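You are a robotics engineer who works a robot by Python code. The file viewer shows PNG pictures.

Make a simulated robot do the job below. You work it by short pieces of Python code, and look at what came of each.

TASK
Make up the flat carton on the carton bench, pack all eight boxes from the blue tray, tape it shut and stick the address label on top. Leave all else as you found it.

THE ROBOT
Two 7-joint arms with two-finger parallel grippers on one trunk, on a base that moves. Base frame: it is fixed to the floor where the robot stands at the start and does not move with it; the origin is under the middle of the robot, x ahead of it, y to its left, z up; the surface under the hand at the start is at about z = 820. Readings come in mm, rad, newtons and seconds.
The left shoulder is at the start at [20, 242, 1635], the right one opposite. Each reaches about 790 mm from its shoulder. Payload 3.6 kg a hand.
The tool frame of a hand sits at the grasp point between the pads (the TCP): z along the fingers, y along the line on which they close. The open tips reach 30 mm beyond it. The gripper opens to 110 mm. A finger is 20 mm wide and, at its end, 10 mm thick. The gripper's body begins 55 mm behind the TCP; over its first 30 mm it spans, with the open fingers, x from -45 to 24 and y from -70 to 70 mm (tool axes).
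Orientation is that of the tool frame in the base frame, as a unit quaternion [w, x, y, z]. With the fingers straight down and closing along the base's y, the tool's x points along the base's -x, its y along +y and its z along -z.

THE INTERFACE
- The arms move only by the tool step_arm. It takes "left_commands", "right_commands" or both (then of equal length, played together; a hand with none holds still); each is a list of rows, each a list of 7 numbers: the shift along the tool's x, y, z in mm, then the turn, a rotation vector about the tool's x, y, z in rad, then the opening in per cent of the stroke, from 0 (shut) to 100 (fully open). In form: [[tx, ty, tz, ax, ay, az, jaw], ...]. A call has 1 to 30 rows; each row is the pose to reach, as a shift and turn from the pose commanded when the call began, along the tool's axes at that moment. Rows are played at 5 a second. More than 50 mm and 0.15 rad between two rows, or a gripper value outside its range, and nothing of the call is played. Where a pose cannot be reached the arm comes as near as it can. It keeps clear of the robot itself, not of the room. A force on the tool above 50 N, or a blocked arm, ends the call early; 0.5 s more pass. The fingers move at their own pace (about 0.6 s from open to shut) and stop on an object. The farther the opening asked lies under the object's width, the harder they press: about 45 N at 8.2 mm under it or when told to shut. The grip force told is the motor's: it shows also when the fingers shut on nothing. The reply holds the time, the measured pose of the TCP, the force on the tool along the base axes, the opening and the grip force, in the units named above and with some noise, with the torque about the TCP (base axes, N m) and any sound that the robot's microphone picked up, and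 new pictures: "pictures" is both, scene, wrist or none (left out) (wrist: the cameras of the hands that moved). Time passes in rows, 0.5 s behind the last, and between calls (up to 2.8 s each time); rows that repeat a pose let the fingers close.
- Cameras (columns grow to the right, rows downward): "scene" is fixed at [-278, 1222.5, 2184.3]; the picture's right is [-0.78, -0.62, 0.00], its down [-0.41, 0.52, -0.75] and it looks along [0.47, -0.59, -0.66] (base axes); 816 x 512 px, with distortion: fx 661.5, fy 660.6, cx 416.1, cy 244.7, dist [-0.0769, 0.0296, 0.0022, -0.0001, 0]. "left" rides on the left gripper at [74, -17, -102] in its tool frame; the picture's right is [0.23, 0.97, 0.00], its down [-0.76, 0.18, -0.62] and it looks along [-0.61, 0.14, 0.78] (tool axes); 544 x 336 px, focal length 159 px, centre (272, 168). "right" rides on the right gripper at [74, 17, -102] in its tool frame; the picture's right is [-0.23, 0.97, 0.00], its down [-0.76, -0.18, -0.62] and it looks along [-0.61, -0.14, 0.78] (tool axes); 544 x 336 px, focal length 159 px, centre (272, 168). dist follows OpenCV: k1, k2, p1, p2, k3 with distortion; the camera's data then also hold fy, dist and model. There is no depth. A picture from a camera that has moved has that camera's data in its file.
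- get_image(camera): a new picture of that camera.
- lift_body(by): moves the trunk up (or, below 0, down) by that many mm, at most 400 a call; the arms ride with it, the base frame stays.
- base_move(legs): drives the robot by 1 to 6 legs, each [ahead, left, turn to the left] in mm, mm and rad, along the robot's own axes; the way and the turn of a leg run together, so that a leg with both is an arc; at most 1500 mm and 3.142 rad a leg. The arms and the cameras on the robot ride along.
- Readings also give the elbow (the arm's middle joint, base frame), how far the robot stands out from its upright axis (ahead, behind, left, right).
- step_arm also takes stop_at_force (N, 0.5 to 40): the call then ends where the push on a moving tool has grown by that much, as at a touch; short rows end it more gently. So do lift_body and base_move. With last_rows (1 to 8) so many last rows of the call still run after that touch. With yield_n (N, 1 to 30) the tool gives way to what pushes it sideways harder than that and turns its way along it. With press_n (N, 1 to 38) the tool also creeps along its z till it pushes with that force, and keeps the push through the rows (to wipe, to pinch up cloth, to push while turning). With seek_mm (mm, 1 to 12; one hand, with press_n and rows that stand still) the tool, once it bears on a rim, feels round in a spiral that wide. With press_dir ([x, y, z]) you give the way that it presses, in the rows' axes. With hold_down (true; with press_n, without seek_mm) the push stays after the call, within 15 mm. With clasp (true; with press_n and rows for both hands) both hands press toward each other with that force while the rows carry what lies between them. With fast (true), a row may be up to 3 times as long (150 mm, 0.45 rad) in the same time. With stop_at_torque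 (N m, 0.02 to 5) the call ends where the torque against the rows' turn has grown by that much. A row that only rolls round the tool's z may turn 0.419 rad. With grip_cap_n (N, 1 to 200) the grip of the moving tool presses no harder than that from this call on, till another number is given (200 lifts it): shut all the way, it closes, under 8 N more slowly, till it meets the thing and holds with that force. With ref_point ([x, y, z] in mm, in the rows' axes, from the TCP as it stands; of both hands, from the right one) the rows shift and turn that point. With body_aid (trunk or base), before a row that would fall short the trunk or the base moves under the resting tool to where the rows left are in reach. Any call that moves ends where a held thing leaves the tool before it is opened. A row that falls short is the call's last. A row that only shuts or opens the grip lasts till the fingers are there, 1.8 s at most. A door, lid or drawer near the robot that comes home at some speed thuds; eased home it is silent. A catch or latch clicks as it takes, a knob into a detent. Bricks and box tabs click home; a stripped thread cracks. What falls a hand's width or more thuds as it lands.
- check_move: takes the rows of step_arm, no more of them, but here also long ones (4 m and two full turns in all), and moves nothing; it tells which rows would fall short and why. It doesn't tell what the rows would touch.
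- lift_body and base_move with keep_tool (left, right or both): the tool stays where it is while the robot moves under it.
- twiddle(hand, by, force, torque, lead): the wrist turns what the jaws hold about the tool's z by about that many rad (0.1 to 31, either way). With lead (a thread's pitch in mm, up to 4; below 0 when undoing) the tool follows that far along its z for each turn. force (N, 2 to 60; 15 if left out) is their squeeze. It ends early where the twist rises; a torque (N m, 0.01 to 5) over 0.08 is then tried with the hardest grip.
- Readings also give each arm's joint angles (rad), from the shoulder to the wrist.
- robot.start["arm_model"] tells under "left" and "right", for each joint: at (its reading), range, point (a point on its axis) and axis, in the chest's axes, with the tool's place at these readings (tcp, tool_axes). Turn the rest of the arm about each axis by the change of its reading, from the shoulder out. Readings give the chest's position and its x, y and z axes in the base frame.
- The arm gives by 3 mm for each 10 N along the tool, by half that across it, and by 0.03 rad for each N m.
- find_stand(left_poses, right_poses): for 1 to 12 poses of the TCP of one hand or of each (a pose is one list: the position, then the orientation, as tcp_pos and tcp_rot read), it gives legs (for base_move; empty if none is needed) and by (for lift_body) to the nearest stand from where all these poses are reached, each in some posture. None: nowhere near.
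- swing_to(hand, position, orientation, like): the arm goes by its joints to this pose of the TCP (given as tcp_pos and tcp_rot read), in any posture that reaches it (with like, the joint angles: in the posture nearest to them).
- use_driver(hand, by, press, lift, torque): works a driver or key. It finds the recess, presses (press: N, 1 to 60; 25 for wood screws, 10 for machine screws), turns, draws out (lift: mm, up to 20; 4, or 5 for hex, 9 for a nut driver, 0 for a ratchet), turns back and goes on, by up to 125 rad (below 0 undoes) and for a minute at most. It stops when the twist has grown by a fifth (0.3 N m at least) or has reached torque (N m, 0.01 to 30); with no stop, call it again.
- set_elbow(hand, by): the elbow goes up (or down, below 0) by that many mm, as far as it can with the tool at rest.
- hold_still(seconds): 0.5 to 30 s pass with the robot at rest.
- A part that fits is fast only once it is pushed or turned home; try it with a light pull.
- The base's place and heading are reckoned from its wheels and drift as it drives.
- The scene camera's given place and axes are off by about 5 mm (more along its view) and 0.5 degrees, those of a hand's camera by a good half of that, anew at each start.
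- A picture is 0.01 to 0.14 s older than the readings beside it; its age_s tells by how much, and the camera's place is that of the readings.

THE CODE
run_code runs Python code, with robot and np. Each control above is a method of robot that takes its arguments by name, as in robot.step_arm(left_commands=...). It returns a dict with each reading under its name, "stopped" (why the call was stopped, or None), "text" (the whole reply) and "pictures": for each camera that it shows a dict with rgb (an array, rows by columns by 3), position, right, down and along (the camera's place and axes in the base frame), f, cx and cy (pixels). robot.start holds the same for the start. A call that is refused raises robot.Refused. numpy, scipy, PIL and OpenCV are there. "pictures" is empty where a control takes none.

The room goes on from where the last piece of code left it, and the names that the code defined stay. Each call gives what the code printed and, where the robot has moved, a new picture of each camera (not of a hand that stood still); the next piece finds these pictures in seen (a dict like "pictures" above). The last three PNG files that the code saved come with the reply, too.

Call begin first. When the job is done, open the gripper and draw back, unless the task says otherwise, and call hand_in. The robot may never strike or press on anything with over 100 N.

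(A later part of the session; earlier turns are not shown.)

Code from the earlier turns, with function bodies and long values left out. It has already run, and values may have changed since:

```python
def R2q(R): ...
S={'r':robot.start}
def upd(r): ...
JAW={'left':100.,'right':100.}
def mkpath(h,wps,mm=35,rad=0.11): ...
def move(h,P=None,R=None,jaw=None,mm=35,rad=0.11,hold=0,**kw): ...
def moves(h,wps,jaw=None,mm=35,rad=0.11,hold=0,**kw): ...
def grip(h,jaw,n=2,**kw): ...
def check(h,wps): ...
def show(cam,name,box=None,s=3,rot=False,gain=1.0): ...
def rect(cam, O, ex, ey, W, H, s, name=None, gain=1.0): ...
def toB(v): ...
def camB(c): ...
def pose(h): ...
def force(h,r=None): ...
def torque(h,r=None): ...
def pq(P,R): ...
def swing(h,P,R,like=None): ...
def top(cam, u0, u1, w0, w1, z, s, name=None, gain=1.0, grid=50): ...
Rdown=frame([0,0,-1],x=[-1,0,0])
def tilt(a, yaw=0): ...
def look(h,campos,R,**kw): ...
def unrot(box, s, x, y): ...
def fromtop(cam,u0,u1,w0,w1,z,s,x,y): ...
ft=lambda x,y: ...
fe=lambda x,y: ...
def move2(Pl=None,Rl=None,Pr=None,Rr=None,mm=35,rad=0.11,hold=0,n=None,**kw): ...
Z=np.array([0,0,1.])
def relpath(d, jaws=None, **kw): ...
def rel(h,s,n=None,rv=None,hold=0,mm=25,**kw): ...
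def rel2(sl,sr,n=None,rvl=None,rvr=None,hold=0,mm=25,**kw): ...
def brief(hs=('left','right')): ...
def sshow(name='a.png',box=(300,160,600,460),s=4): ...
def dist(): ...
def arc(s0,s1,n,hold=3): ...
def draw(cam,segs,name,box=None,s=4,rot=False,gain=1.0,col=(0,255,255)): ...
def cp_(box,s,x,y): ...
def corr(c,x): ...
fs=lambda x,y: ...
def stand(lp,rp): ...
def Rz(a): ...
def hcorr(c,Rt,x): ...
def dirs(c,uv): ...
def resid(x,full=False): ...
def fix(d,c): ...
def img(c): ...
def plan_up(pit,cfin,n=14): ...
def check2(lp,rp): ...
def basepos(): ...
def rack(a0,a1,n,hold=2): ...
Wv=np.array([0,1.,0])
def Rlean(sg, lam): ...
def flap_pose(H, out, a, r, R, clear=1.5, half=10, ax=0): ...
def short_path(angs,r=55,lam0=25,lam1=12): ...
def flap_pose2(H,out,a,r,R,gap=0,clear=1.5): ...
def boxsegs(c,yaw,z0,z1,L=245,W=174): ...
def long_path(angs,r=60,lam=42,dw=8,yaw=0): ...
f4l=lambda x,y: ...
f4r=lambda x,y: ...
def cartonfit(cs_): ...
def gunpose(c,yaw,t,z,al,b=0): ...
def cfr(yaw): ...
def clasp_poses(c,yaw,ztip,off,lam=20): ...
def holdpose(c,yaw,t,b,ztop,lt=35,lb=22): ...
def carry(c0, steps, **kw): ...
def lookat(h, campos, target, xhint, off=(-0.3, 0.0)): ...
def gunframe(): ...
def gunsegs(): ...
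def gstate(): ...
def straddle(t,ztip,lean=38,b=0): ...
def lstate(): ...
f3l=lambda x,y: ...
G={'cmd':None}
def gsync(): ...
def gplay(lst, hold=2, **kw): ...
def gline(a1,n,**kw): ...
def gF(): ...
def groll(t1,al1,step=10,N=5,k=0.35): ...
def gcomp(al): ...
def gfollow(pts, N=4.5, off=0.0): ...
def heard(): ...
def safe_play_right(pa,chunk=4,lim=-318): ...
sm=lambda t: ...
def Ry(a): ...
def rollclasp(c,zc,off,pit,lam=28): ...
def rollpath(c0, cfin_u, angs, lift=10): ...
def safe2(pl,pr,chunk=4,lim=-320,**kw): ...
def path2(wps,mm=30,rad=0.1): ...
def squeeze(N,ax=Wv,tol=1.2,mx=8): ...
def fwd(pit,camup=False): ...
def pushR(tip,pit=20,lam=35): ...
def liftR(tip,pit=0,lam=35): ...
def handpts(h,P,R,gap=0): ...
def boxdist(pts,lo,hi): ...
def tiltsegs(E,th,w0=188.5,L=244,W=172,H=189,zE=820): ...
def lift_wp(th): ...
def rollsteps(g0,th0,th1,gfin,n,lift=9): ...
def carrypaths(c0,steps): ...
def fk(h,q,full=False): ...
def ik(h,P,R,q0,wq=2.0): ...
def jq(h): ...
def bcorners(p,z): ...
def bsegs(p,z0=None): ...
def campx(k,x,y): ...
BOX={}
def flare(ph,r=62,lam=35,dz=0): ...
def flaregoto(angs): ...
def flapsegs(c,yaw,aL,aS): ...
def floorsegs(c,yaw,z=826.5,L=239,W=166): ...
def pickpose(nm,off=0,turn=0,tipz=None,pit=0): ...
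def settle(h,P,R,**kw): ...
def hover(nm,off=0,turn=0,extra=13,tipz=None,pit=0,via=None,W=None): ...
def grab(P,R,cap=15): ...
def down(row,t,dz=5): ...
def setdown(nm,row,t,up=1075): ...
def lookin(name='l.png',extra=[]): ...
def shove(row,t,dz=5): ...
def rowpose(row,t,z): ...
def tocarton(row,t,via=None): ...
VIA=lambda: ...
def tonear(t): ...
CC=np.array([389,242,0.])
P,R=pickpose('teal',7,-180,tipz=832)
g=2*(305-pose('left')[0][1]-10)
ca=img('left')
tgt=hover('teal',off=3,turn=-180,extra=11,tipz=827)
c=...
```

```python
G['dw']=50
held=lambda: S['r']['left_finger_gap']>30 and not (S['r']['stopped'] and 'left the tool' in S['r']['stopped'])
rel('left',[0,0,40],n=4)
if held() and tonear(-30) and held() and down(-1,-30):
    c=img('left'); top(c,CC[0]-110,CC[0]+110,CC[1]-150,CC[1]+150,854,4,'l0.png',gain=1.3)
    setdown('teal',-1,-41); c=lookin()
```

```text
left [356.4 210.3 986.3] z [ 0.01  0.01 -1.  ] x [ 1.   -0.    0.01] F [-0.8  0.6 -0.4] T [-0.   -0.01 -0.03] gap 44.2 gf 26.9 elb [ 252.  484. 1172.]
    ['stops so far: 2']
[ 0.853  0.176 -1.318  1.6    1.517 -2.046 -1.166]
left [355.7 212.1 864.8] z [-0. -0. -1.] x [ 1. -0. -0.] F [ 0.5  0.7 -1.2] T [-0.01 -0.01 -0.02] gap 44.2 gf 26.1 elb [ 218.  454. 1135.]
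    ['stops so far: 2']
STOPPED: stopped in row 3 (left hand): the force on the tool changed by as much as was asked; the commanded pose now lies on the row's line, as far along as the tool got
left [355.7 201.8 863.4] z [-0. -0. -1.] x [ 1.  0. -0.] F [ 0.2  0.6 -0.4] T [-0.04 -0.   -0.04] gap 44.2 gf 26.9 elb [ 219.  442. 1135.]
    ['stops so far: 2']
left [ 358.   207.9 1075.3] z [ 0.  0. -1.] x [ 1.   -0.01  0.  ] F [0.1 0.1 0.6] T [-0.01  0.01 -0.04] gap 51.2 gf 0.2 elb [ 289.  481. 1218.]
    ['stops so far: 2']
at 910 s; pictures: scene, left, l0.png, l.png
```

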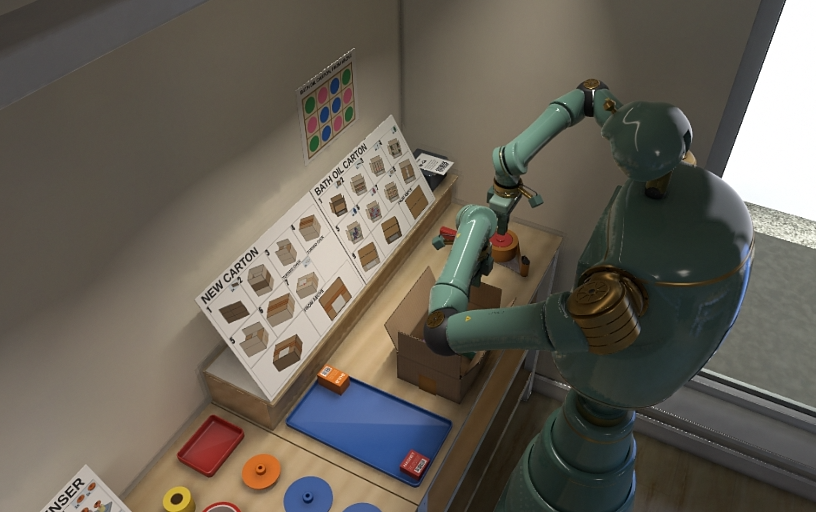

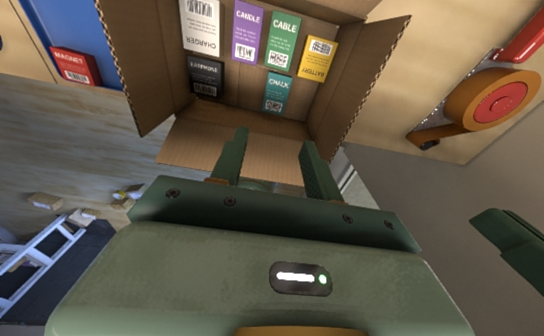

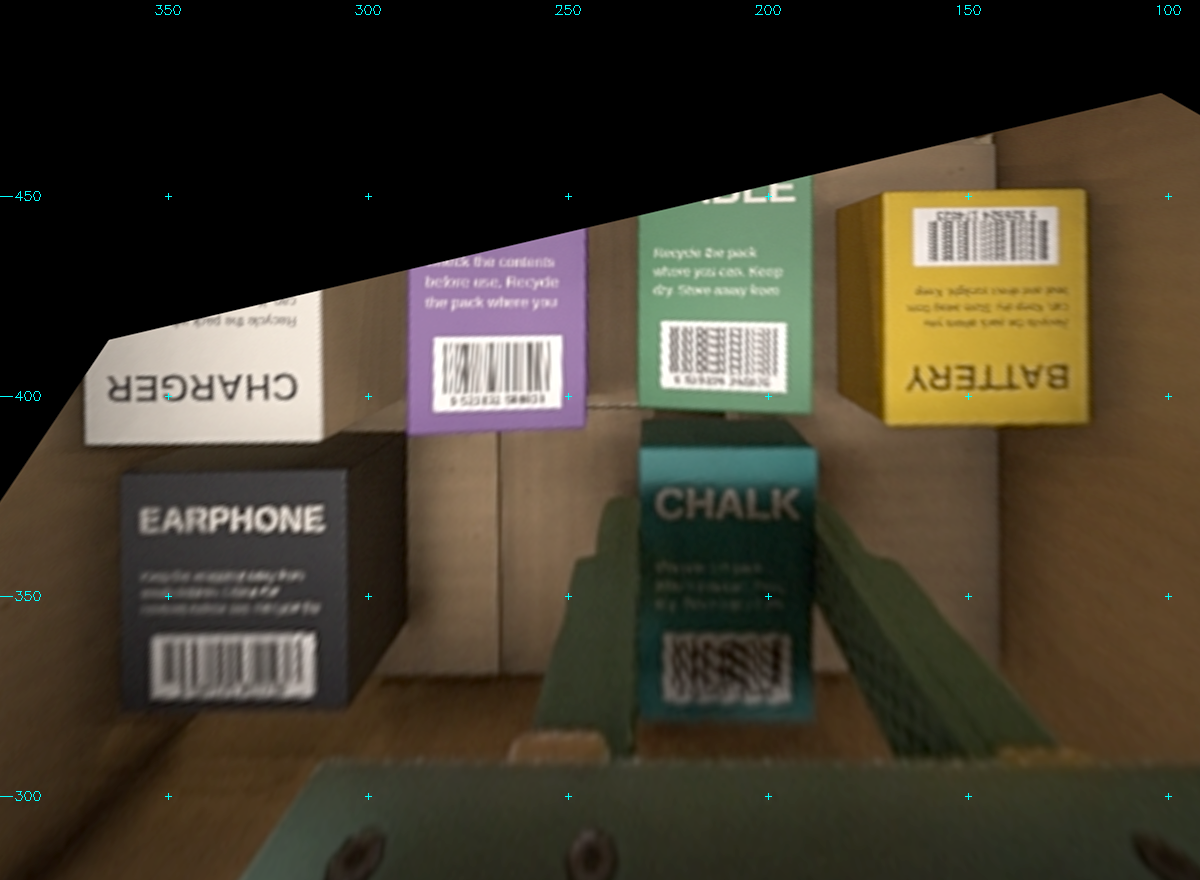

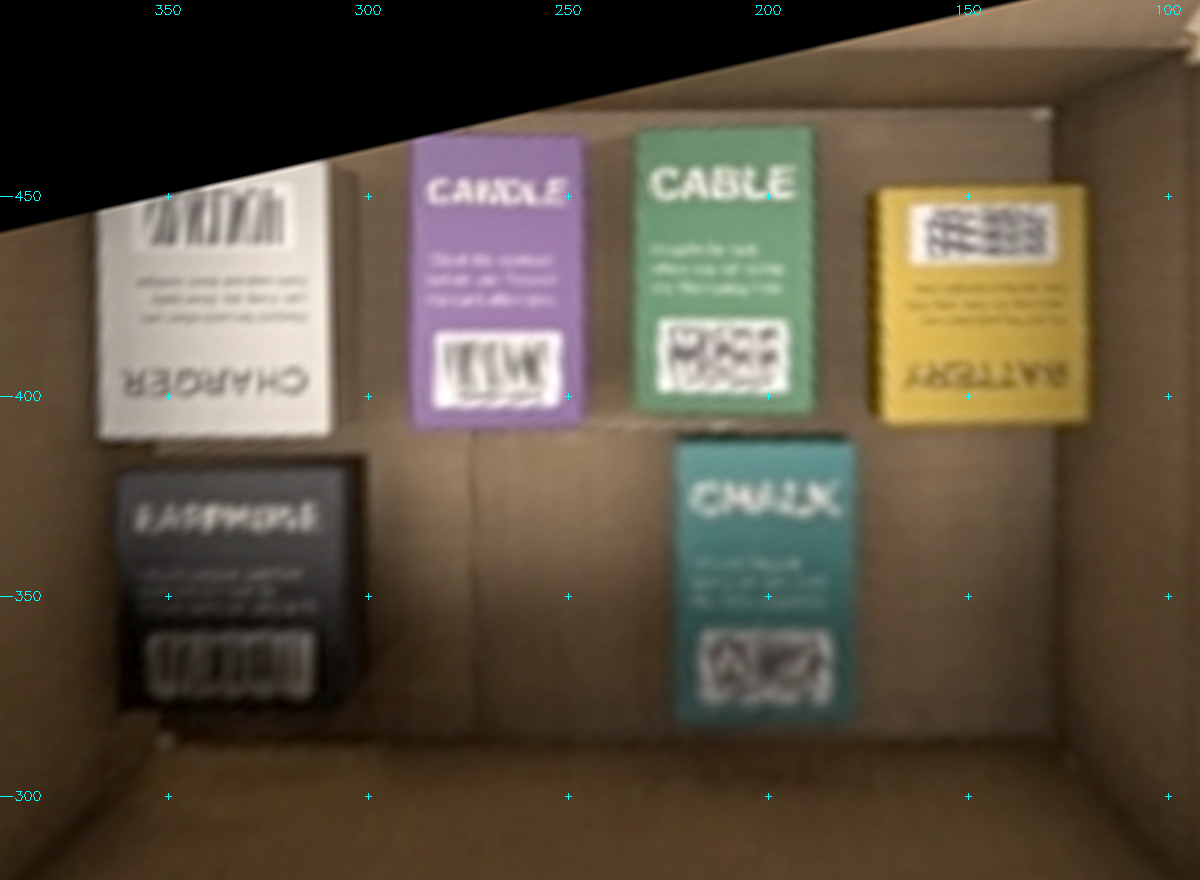

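```python
p=BOX['red']; p[2]-=np.pi/2; p[3],p[4]=p[4],p[3]
tgt=hover('red',off=0,turn=-180,extra=14,tipz=837,via=[((350,500,1075),Rz(-3.1)@Rdown)])
if tgt and grab(*tgt,cap=20):
    P0,R0=pose('left')
    move('left',P0+np.array([55,-30,0.5]),Rz(-np.pi)@Rdown,mm=6,hold=2); brief('left')
    P1,R1=pose('left'); grip('left',(S['r']['left_finger_gap']+12)/1.1,n=3)
    BOX['red'][:3]=[P1[0],P1[1],0]
    rel('left',[0,0,22],n=3,hold=1)
    c=img('left'); draw(c,bsegs(BOX['red']),'h2.png',box=(170,30,390,190),s=5)
```

```text
left [314.5 566.1 887.4] z [-0.  0. -1.] x [ 1.   -0.05 -0.  ] F [ 0.7 -0.8  0. ] T [0.03 0.   0.  ] gap 63.0 gf 0.0 elb [  90.  704. 1199.]
    ['stops so far: 2']
left [314.7 570.4 866.7] z [-0.  0. -1.] x [ 1.   -0.05 -0.  ] F [ 0.3  0.  -0.1] T [-0.   -0.02 -0.01] gap 63.0 gf 0.1 elb [  89.  696. 1191.]
    ['stops so far: 2']
left [314.9 570.2 866.8] z [-0. -0. -1.] x [ 1.   -0.05 -0.  ] F [0.5 0.8 1.1] T [ 0.01 -0.01  0.  ] gap 49.4 gf 17.4 elb [  89.  696. 1191.]
    ['stops so far: 2']
left [370.5 539.7 869. ] z [ 0. -0. -1.] x [ 1. -0.  0.] F [-0.6  0.  -0.6] T [-0.03  0.03 -0.01] gap 49.4 gf 17.0 elb [ 134.  660. 1167.]
    ['stops so far: 2']
at 923 s; pictures: scene, left, h.png, h2.png
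```

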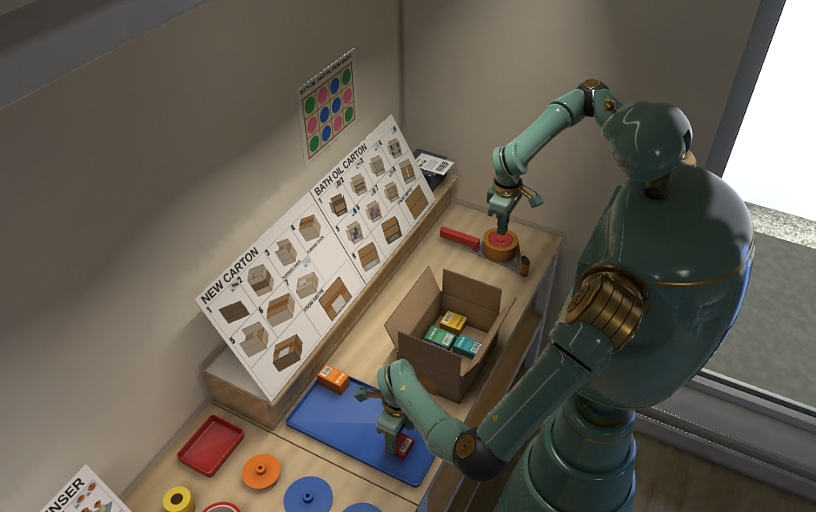

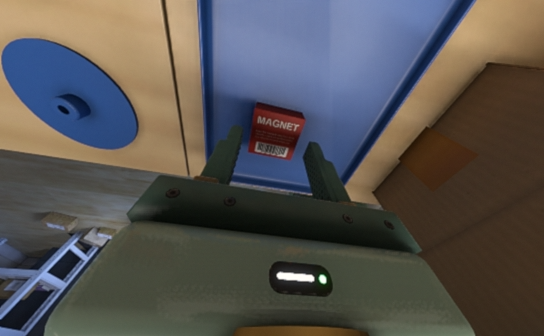

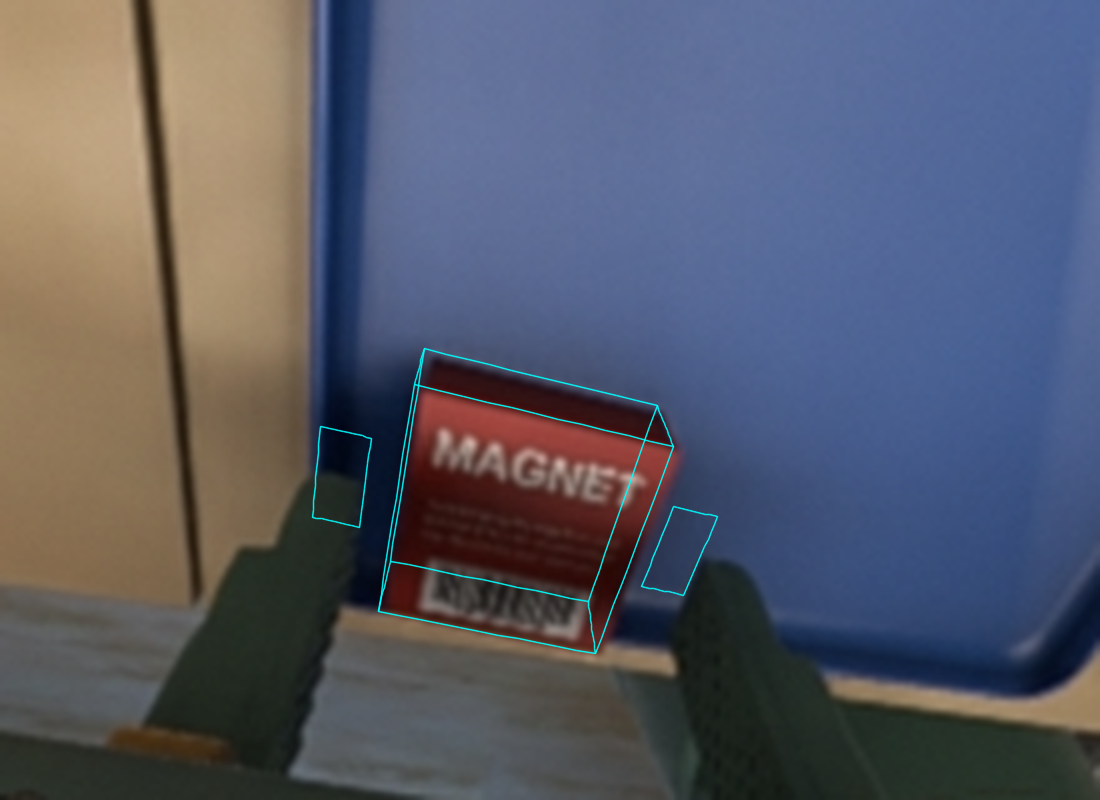

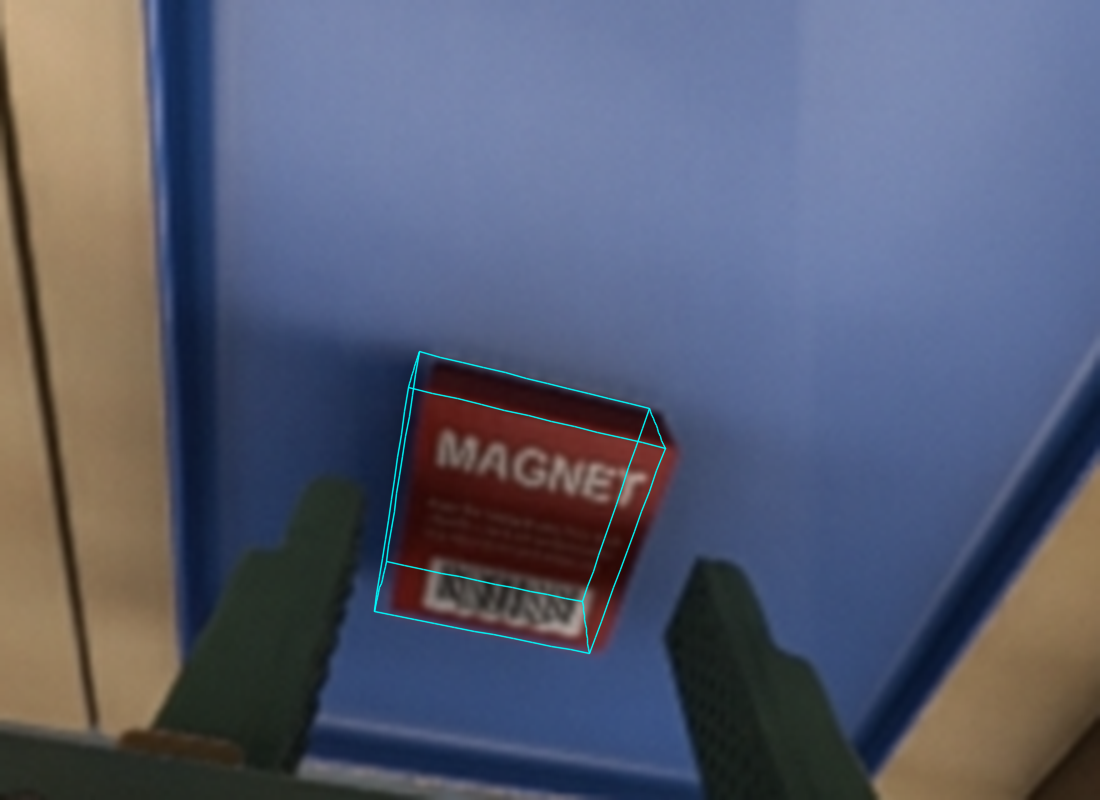

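```python
P,R=pickpose('red',2,-180,tipz=827.5)
if grab(P,R,cap=22):
    rel('left',[0,0,12],n=4,hold=2); brief('left')
    if held():
        rel('left',[0,0,40],n=4)
        P0,R0=pose('left')
        w2=[((370,520,1070),R0),rowpose(-1,22,1070)]
        print(check('left',w2+[rowpose(-1,22,868)]))
        if held():
            moves('left',w2,hold=1); move('left',*rowpose(-1,22,985),mm=20,hold=1)
            if held() and down(-1,22):
                shove(-1,-38.5)
                c=img('left'); top(c,CC[0]-110,CC[0]+110,CC[1]-150,CC[1]+150,852,4,'l0.png',gain=1.3)
                setdown('red',-1,24); c=lookin()
```

```text
left [371.2 543.6 857.6] z [ 0. -0. -1.] x [ 1. -0.  0.] F [-0.   0.3 -0.2] T [-0.01  0.   -0.01] gap 61.2 gf 0.0 elb [ 131.  656. 1166.]
    ['stops so far: 2']
left [371.5 543.2 857.9] z [ 0.  0. -1.] x [ 1. -0.  0.] F [-0.1 -0.7  0.9] T [-0.01  0.03 -0.01] gap 49.0 gf 21.4 elb [ 134.  657. 1167.]
    ['stops so far: 2']
left [372.5 540.5 870.4] z [ 0.  0. -1.] x [ 1. -0.  0.] F [-0.6 -0.2 -1.2] T [0.01 0.02 0.  ] gap 49.0 gf 21.6 elb [ 133.  663. 1171.]
    ['stops so far: 2']
every row is in reach
left [356.  264.6 867.6] z [-0. -0. -1.] x [ 1. -0. -0.] F [-0.8 -0.8 -0.2] T [-0.01  0.04 -0.01] gap 49.0 gf 21.5 elb [ 209.  499. 1128.]
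    ['stops so far: 2']
left [355.4 203.5 868.4] z [-0.  0. -1.] x [ 1. -0. -0.] F [-0.3 -0.3 -0.6] T [-0.   -0.02  0.02] gap 49.0 gf 21.4 elb [ 215.  444. 1133.]
    ['stops so far: 2']
STOPPED: stopped in row 6 (left hand): the force on the tool changed by as much as was asked; the commanded pose now lies on the row's line, as far along as the tool got
left [356.5 267.  860.9] z [-0.01  0.   -1.  ] x [ 1.   -0.   -0.01] F [-0.6 -0.3  0. ] T [0.01 0.02 0.02] gap 49.0 gf 21.7 elb [ 205.  500. 1125.]
    ['stops so far: 2']
left [ 355.7  267.9 1073.2] z [-0. -0. -1.] x [ 1. -0. -0.] F [ 0.2  1.6 -0.6] T [-0.01 -0.05 -0.02] gap 55.8 gf 0.0 elb [ 274.  541. 1213.]
    ['stops so far: 2']
at 954 s; pictures: scene, left, l0.png, l.png
```

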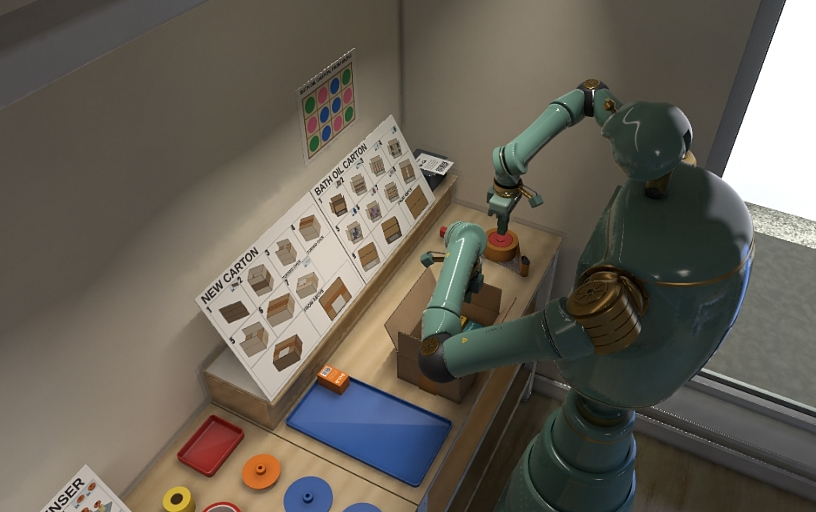

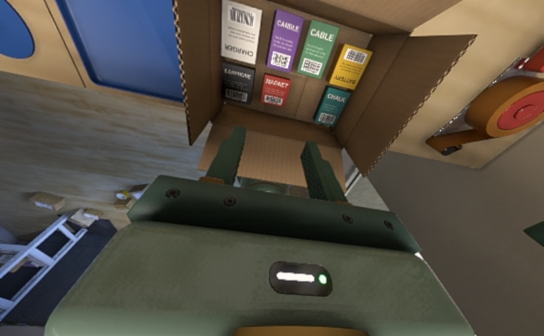

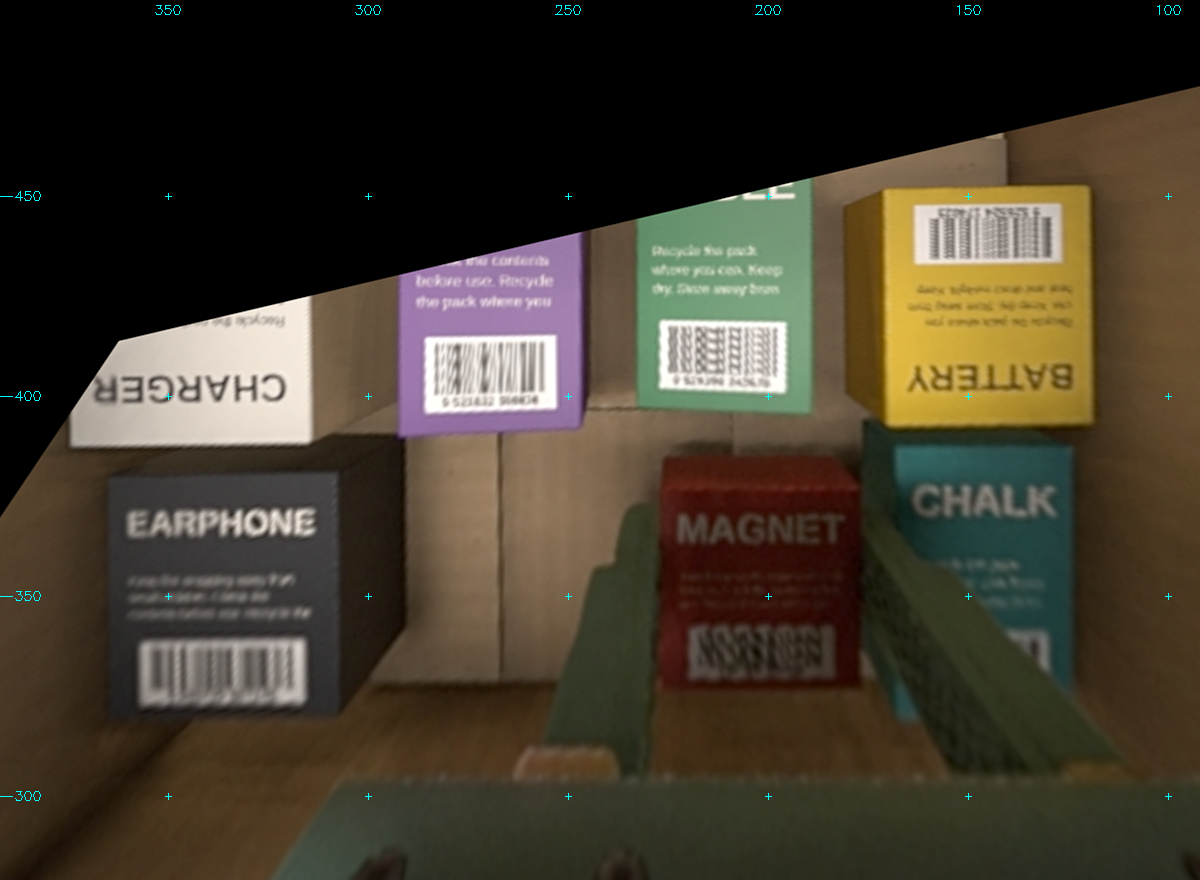

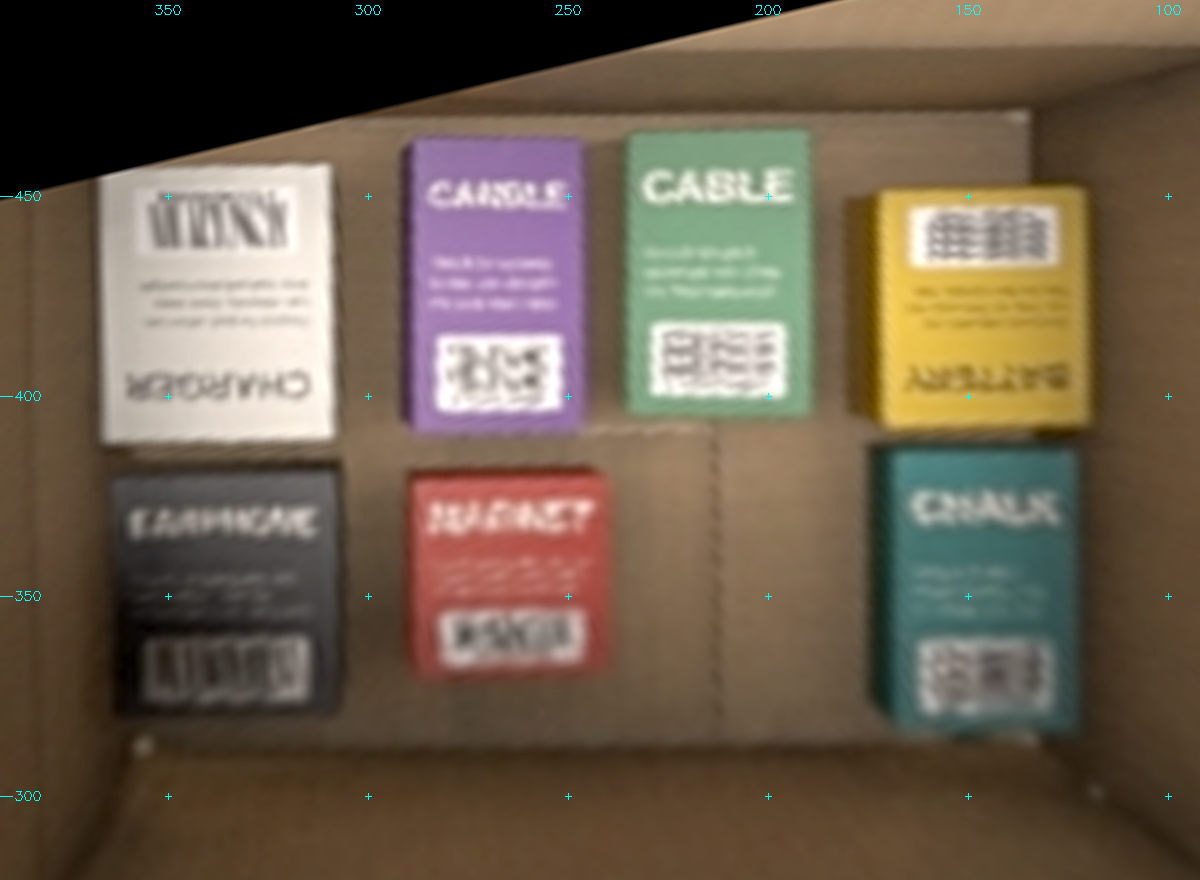

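```python
JAW['left']=50
moves('left',[((390,470,1075),Rz(-2.6)@Rdown),((440,510,1075),Rz(-1.5)@Rdown)],rad=0.13)
move('left',(460,510,1060),Rdown,rad=0.13)
r=upd(robot.lift_body(by=-70)); print(basepos())
BOX['orange'][1]-=2
P,R=pickpose('orange',4,0,tipz=841,pit=22)
print(min(boxdist(handpts('left',P+Z*dz,R,54),(640,-300,940),(800,700,952)) for dz in range(0,120,10)),min(boxdist(handpts('left',P+Z*dz,R,54),(300,118,820),(512,366,1010)) for dz in range(0,120,10)))
tgt=hover('orange',off=4,extra=14,tipz=841,pit=22)
```

```text
(array([-11. , 212.5]), 0.001, array([  11.,  214., 1310.]))
29.693286490789546 29.4503887460124
left [587.7 460.1 905.7] z [ 0.37 -0.01 -0.93] x [-0.93  0.03 -0.37] F [ 0.1  0.5 -0.1] T [-0.01  0.02 -0.01] gap 53.6 gf 0.1 elb [ 265.  588. 1155.]
    ['stops so far: 2']
at 964 s; pictures: scene, right, left, h.png
```

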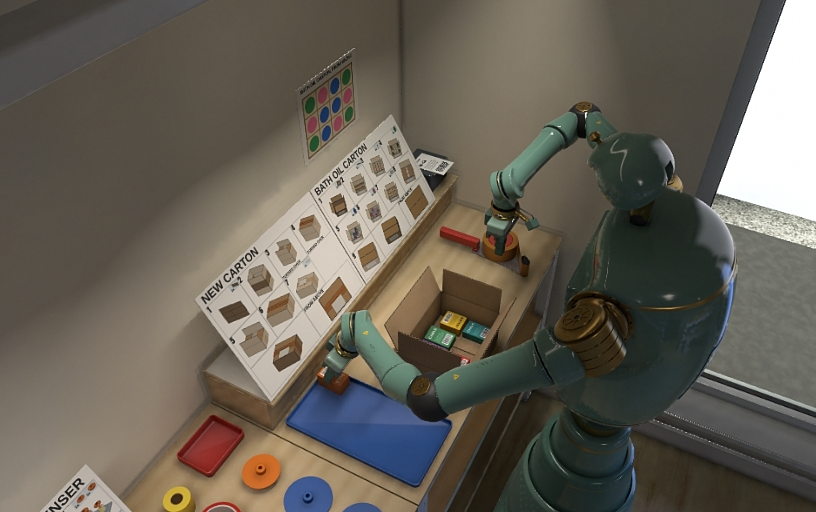

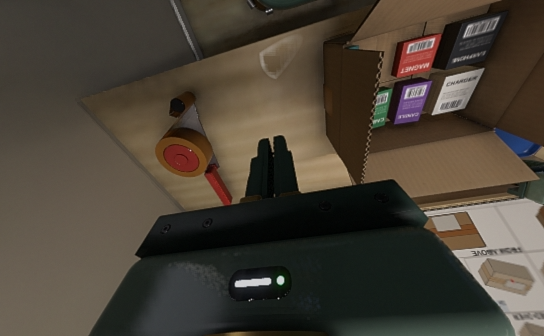

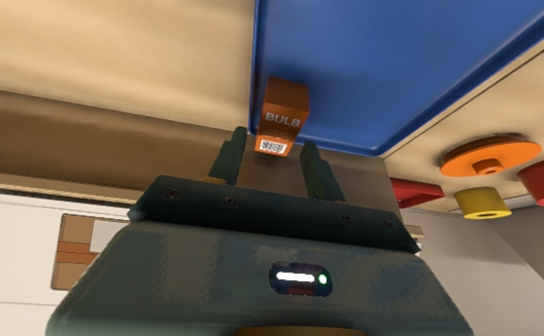

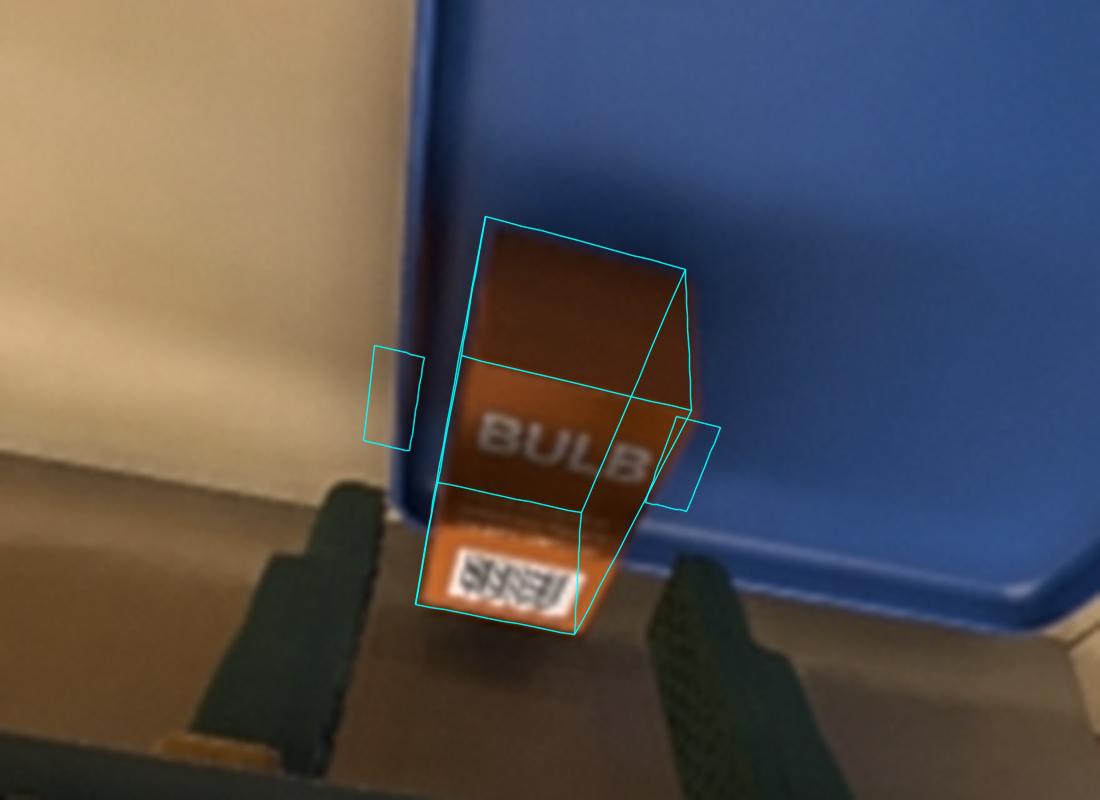

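```python
if grab(*tgt,cap=18):
    P0,R0=pose('left')
    rel('left',[-2,2,6],n=3,hold=2); brief('left')
    if held():
        d=np.array([440,520,0])-np.array([BOX['orange'][0],BOX['orange'][1],0])
        Rr=Rz(-BOX['orange'][2])
        move('left',P0+d+Z*8,Rr@R0,mm=15,hold=1); brief('left')
        r=move('left',P0+d-Z*4,Rr@R0,mm=1.5,stop_at_force=2.5); brief('left')
        P1,R1=pose('left'); grip('left',(S['r']['left_finger_gap']+14)/1.1,n=3)
        BOX['orange'][:3]=[BOX['orange'][0]+P1[0]-P0[0],P1[1],0]
        rel('left',[0,0,45],n=4)
        tgt=hover('orange',off=7,extra=14,tipz=831)
```

```text
left [586.6 460.1 868.1] z [ 0.38 -0.01 -0.93] x [-0.93  0.02 -0.38] F [-0.2 -0.1  0.2] T [ 0.    0.01 -0.01] gap 53.6 gf 0.0 elb [ 267.  571. 1136.]
    ['stops so far: 2']
left [586.6 459.  867.2] z [ 0.38 -0.02 -0.93] x [-0.93  0.02 -0.38] F [ 1.4 -1.1  0.5] T [-0.01 -0.09  0.04] gap 38.9 gf 16.3 elb [ 267.  571. 1136.]
    ['stops so far: 2']
left [585.6 462.1 874.3] z [ 0.37 -0.01 -0.93] x [-0.93  0.02 -0.37] F [-0.4  0.4 -0.5] T [ 0.01 -0.   -0.01] gap 38.9 gf 15.3 elb [ 265.  577. 1143.]
    ['stops so far: 2']
left [423.4 517.  875.7] z [ 0.37  0.   -0.93] x [-0.93 -0.   -0.37] F [ 0.4 -0.1  0. ] T [-0.04  0.03  0.02] gap 38.9 gf 15.9 elb [ 152.  700. 1155.]
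    ['stops so far: 2']
STOPPED: stopped in row 6 (left hand): the force on the tool changed by as much as was asked; the commanded pose now lies on the row's line, as far along as the tool got
left [423.6 518.3 868.6] z [ 0.38 -0.01 -0.92] x [-0.92 -0.   -0.38] F [-0.7  1.3  0.6] T [-0.01 -0.01 -0.01] gap 38.9 gf 15.6 elb [ 152.  700. 1154.]
    ['stops so far: 2']
left [432.8 518.  905.6] z [ 0.  0. -1.] x [-1.  0. -0.] F [ 0.2  0.4 -0.2] T [-0.03  0.01 -0.02] gap 53.7 gf 0.0 elb [ 204.  676. 1168.]
    ['stops so far: 2']
at 978 s; pictures: scene, left, h.png
```

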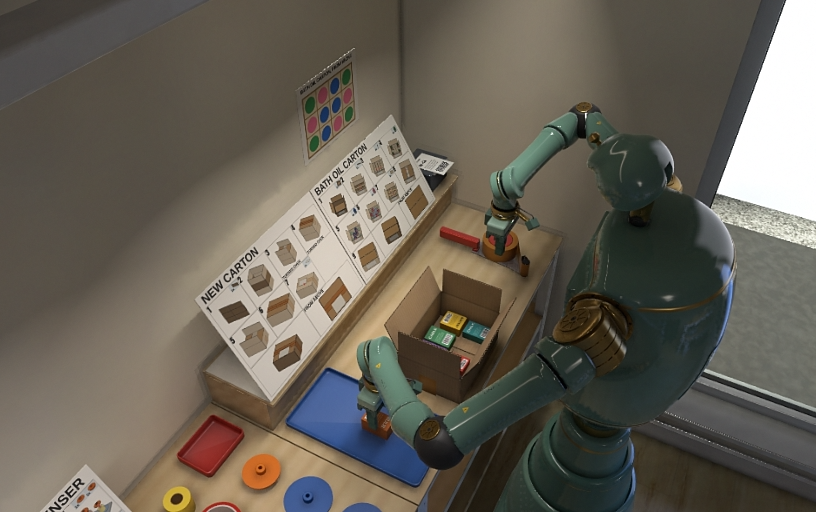

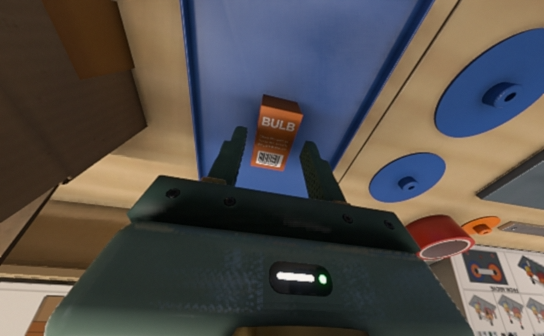

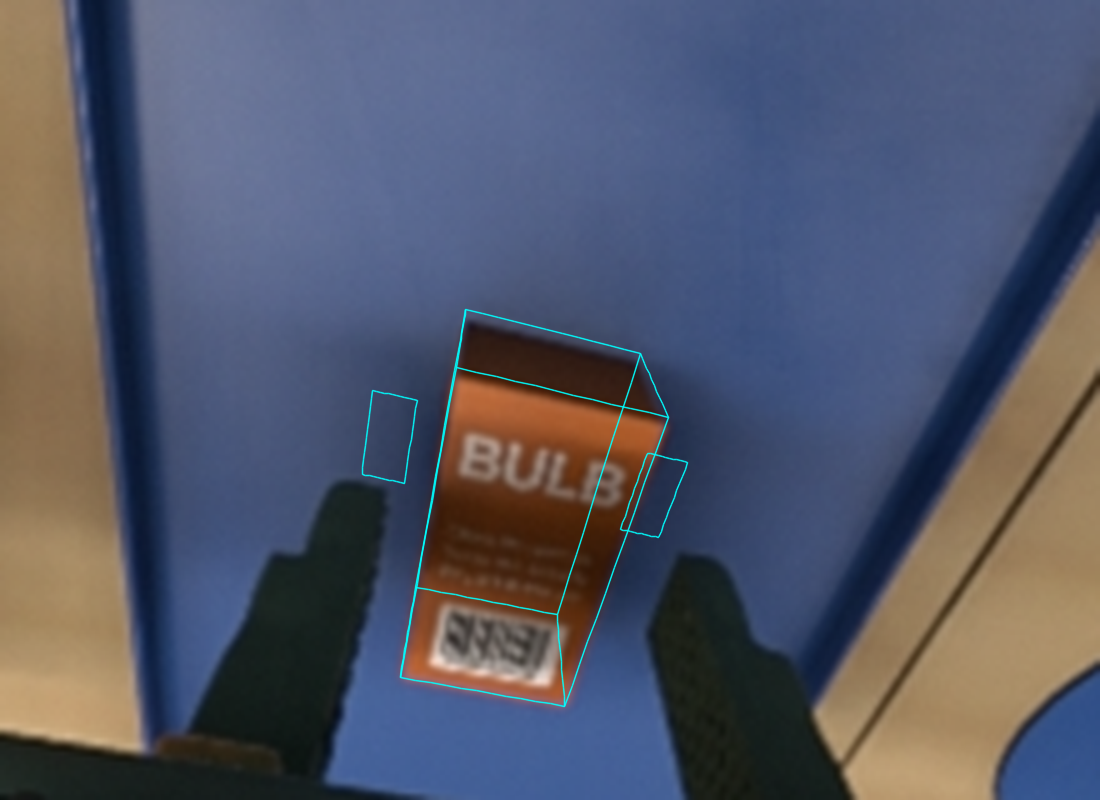

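```python
G['dw']=52
if grab(*tgt,cap=18):
    rel('left',[0,0,12],n=4,hold=2); brief('left')
    if held():
        rel('left',[0,0,60],n=4)
        r=upd(robot.lift_body(by=70)); print(basepos())
        if held() and tonear(-36.5) and held() and down(-1,-36.5):
            c=img('left'); top(c,CC[0]-110,CC[0]+110,CC[1]-150,CC[1]+150,852,4,'l0.png',gain=1.3)
            setdown('orange',-1,-37); c=lookin()
```

```text
left [431.3 516.1 859. ] z [ 0. -0. -1.] x [-1. -0. -0.] F [ 0.2 -0.5 -0.3] T [-0.04 -0.01 -0.03] gap 53.7 gf 0.1 elb [ 204.  665. 1149.]
    ['stops so far: 2']
left [432.3 517.6 859.7] z [-0. -0. -1.] x [-1. -0.  0.] F [ 0.3  0.5 -1.3] T [0.03 0.01 0.01] gap 39.0 gf 16.1 elb [ 203.  664. 1148.]
    ['stops so far: 2']
left [431.8 516.9 873.2] z [-0. -0. -1.] x [-1. -0.  0.] F [ 0.1  0.5 -1. ] T [-0.01 -0.01 -0.02] gap 39.0 gf 16.1 elb [ 200.  666. 1152.]
    ['stops so far: 2']
(array([-10.9, 212.5]), 0.001, array([   1.,  213., 1377.]))
left [360.9 207.6 983.3] z [ 0.  0. -1.] x [ 1. -0.  0.] F [-0.4 -0.9  0.1] T [-0.02 -0.01  0.02] gap 39.0 gf 17.0 elb [ 263.  479. 1178.]
    ['stops so far: 2']
[ 0.892  0.169 -1.36   1.566  1.522 -1.981 -1.192]
left [359.1 208.  867.9] z [ 0.  0. -1.] x [ 1. -0.  0.] F [ 0.5  0.8 -0.1] T [0.04 0.01 0.03] gap 39.0 gf 15.6 elb [ 228.  452. 1145.]
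    ['stops so far: 2']
STOPPED: stopped in row 6 (left hand): the force on the tool changed by as much as was asked; the commanded pose now lies on the row's line, as far along as the tool got
left [358.  205.  862.3] z [ 0.  0. -1.] x [ 1. -0.  0.] F [-0.1  0.2 -0.3] T [0.   0.02 0.01] gap 39.0 gf 16.5 elb [ 224.  446. 1143.]
    ['stops so far: 2']
left [ 362.3  207.9 1075. ] z [ 0.  0. -1.] x [ 1. -0.  0.] F [-0.4 -0.1 -0.2] T [ 0.01  0.06 -0.03] gap 46.2 gf 0.1 elb [ 297.  488. 1234.]
    ['stops so far: 2']
at 1010 s; pictures: scene, right, left, l0.png, l.png
```

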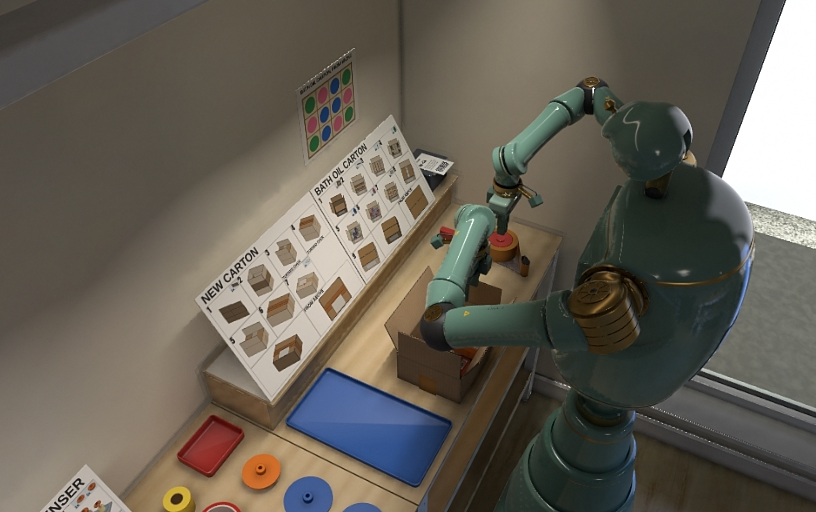

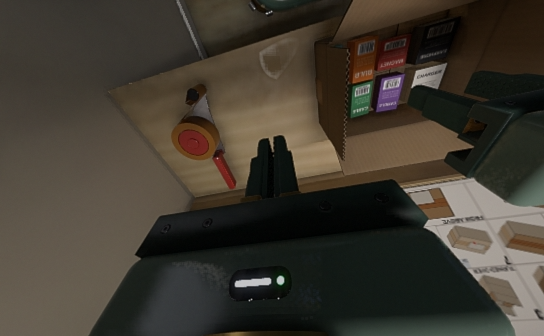

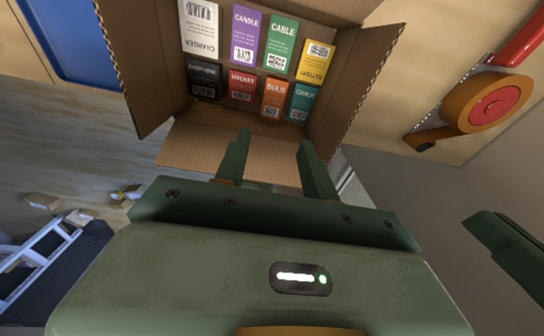

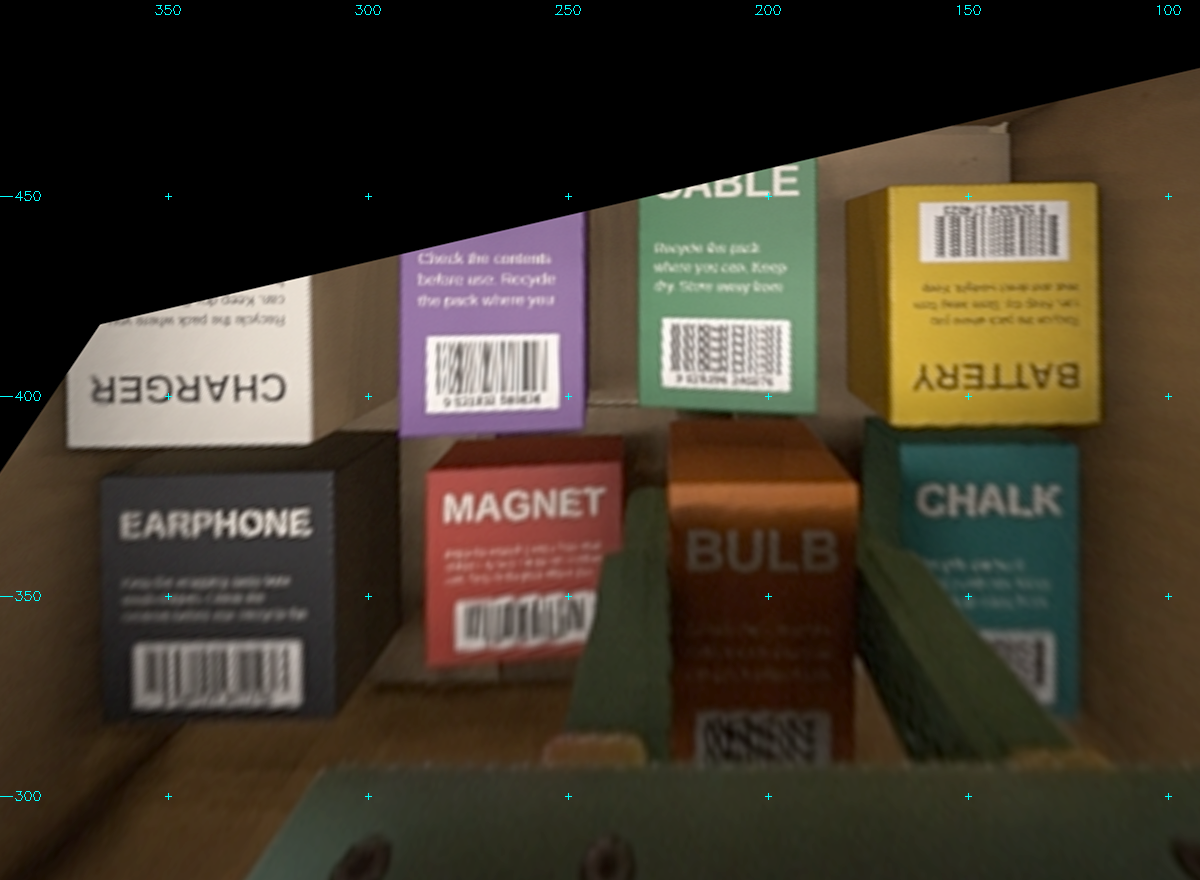

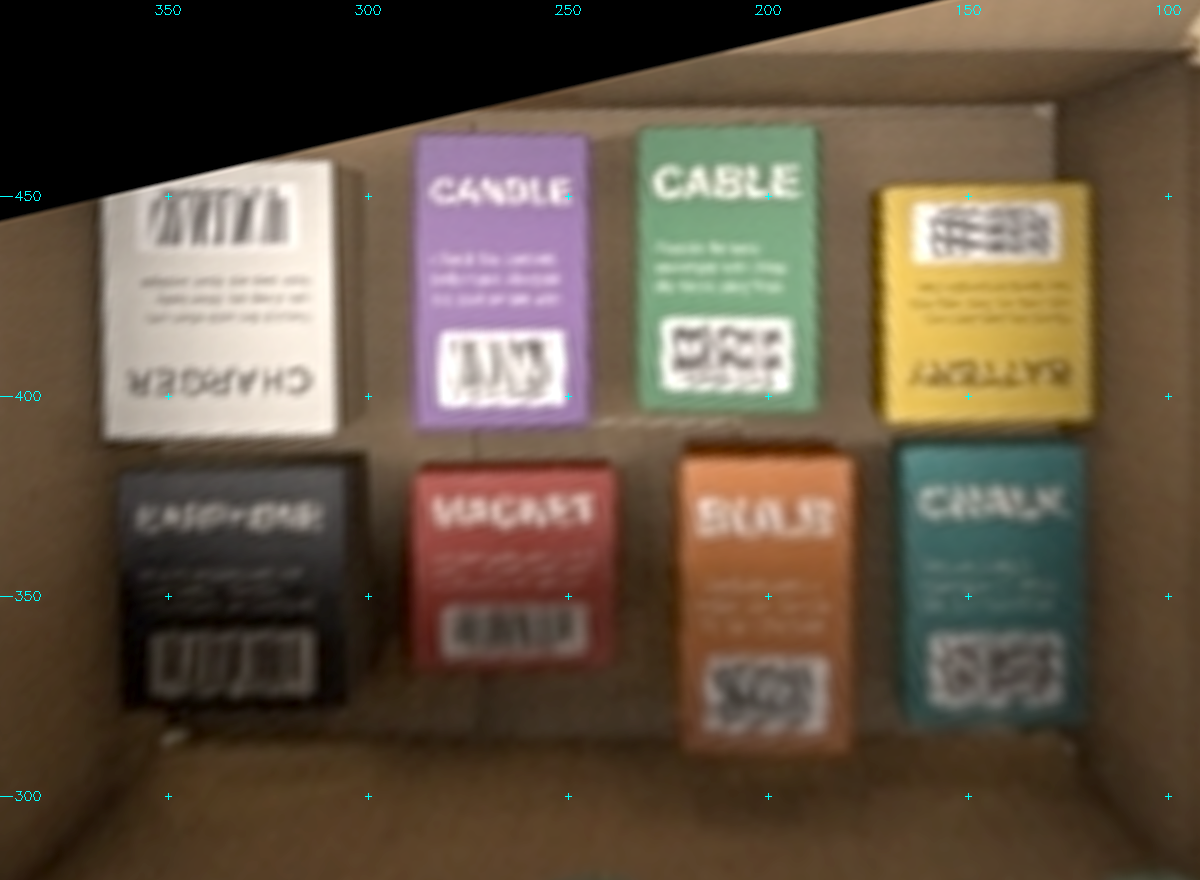

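```python
c=img('left'); show(c,'packed.png',(150,0,400,170),4)
ZH=922; CC=np.array([389,242.5,0.])
JAW['left']=JAW['right']=30
sp=short_path([-12]); 
st_={h:(sp[h][0][0]+Wv*sg*15,sp[h][0][1]) for h,sg in (('left',1),('right',-1))}
up={h:(st_[h][0]+Z*85,st_[h][1]) for h in st_}
move('left',(380,330,1090),Rz(-2.4)@Rdown)
sp2=short_path([0,30,60,90,122])
print(check2([up['left'],st_['left']]+sp2['left'],[up['right'],st_['right']]+sp2['right']))
ok=safe2(*path2([up,st_]),chunk=5); brief()
cl=img('left'); cr=img('right'); sg=flapsegs(CC,0,(-25,-29),(0,0))
draw(cl,sg,'l.png',s=2,gain=1.4); draw(cr,sg,'r.png',s=2,gain=1.4)
```

```text
every row is in reach
left [ 386.3  413.7 1000.7] z [-0.01 -0.42 -0.91] x [ 0.    0.91 -0.42] F [ 0.4 -0.3  0. ] T [-0.03 -0.    0.  ] gap 33.4 gf 0.1 elb [ 166.  680. 1218.]
right [387.   71.2 998.6] z [-0.    0.42 -0.91] x [ 0.   -0.91 -0.42] F [-0.5 -0.6  0.8] T [0.02 0.01 0.  ] gap 32.7 gf 0.1 elb [ 230. -234. 1271.]
    ['stops so far: 2']
at 1017 s; pictures: scene, right, left, packed.png, l.png, r.png
```

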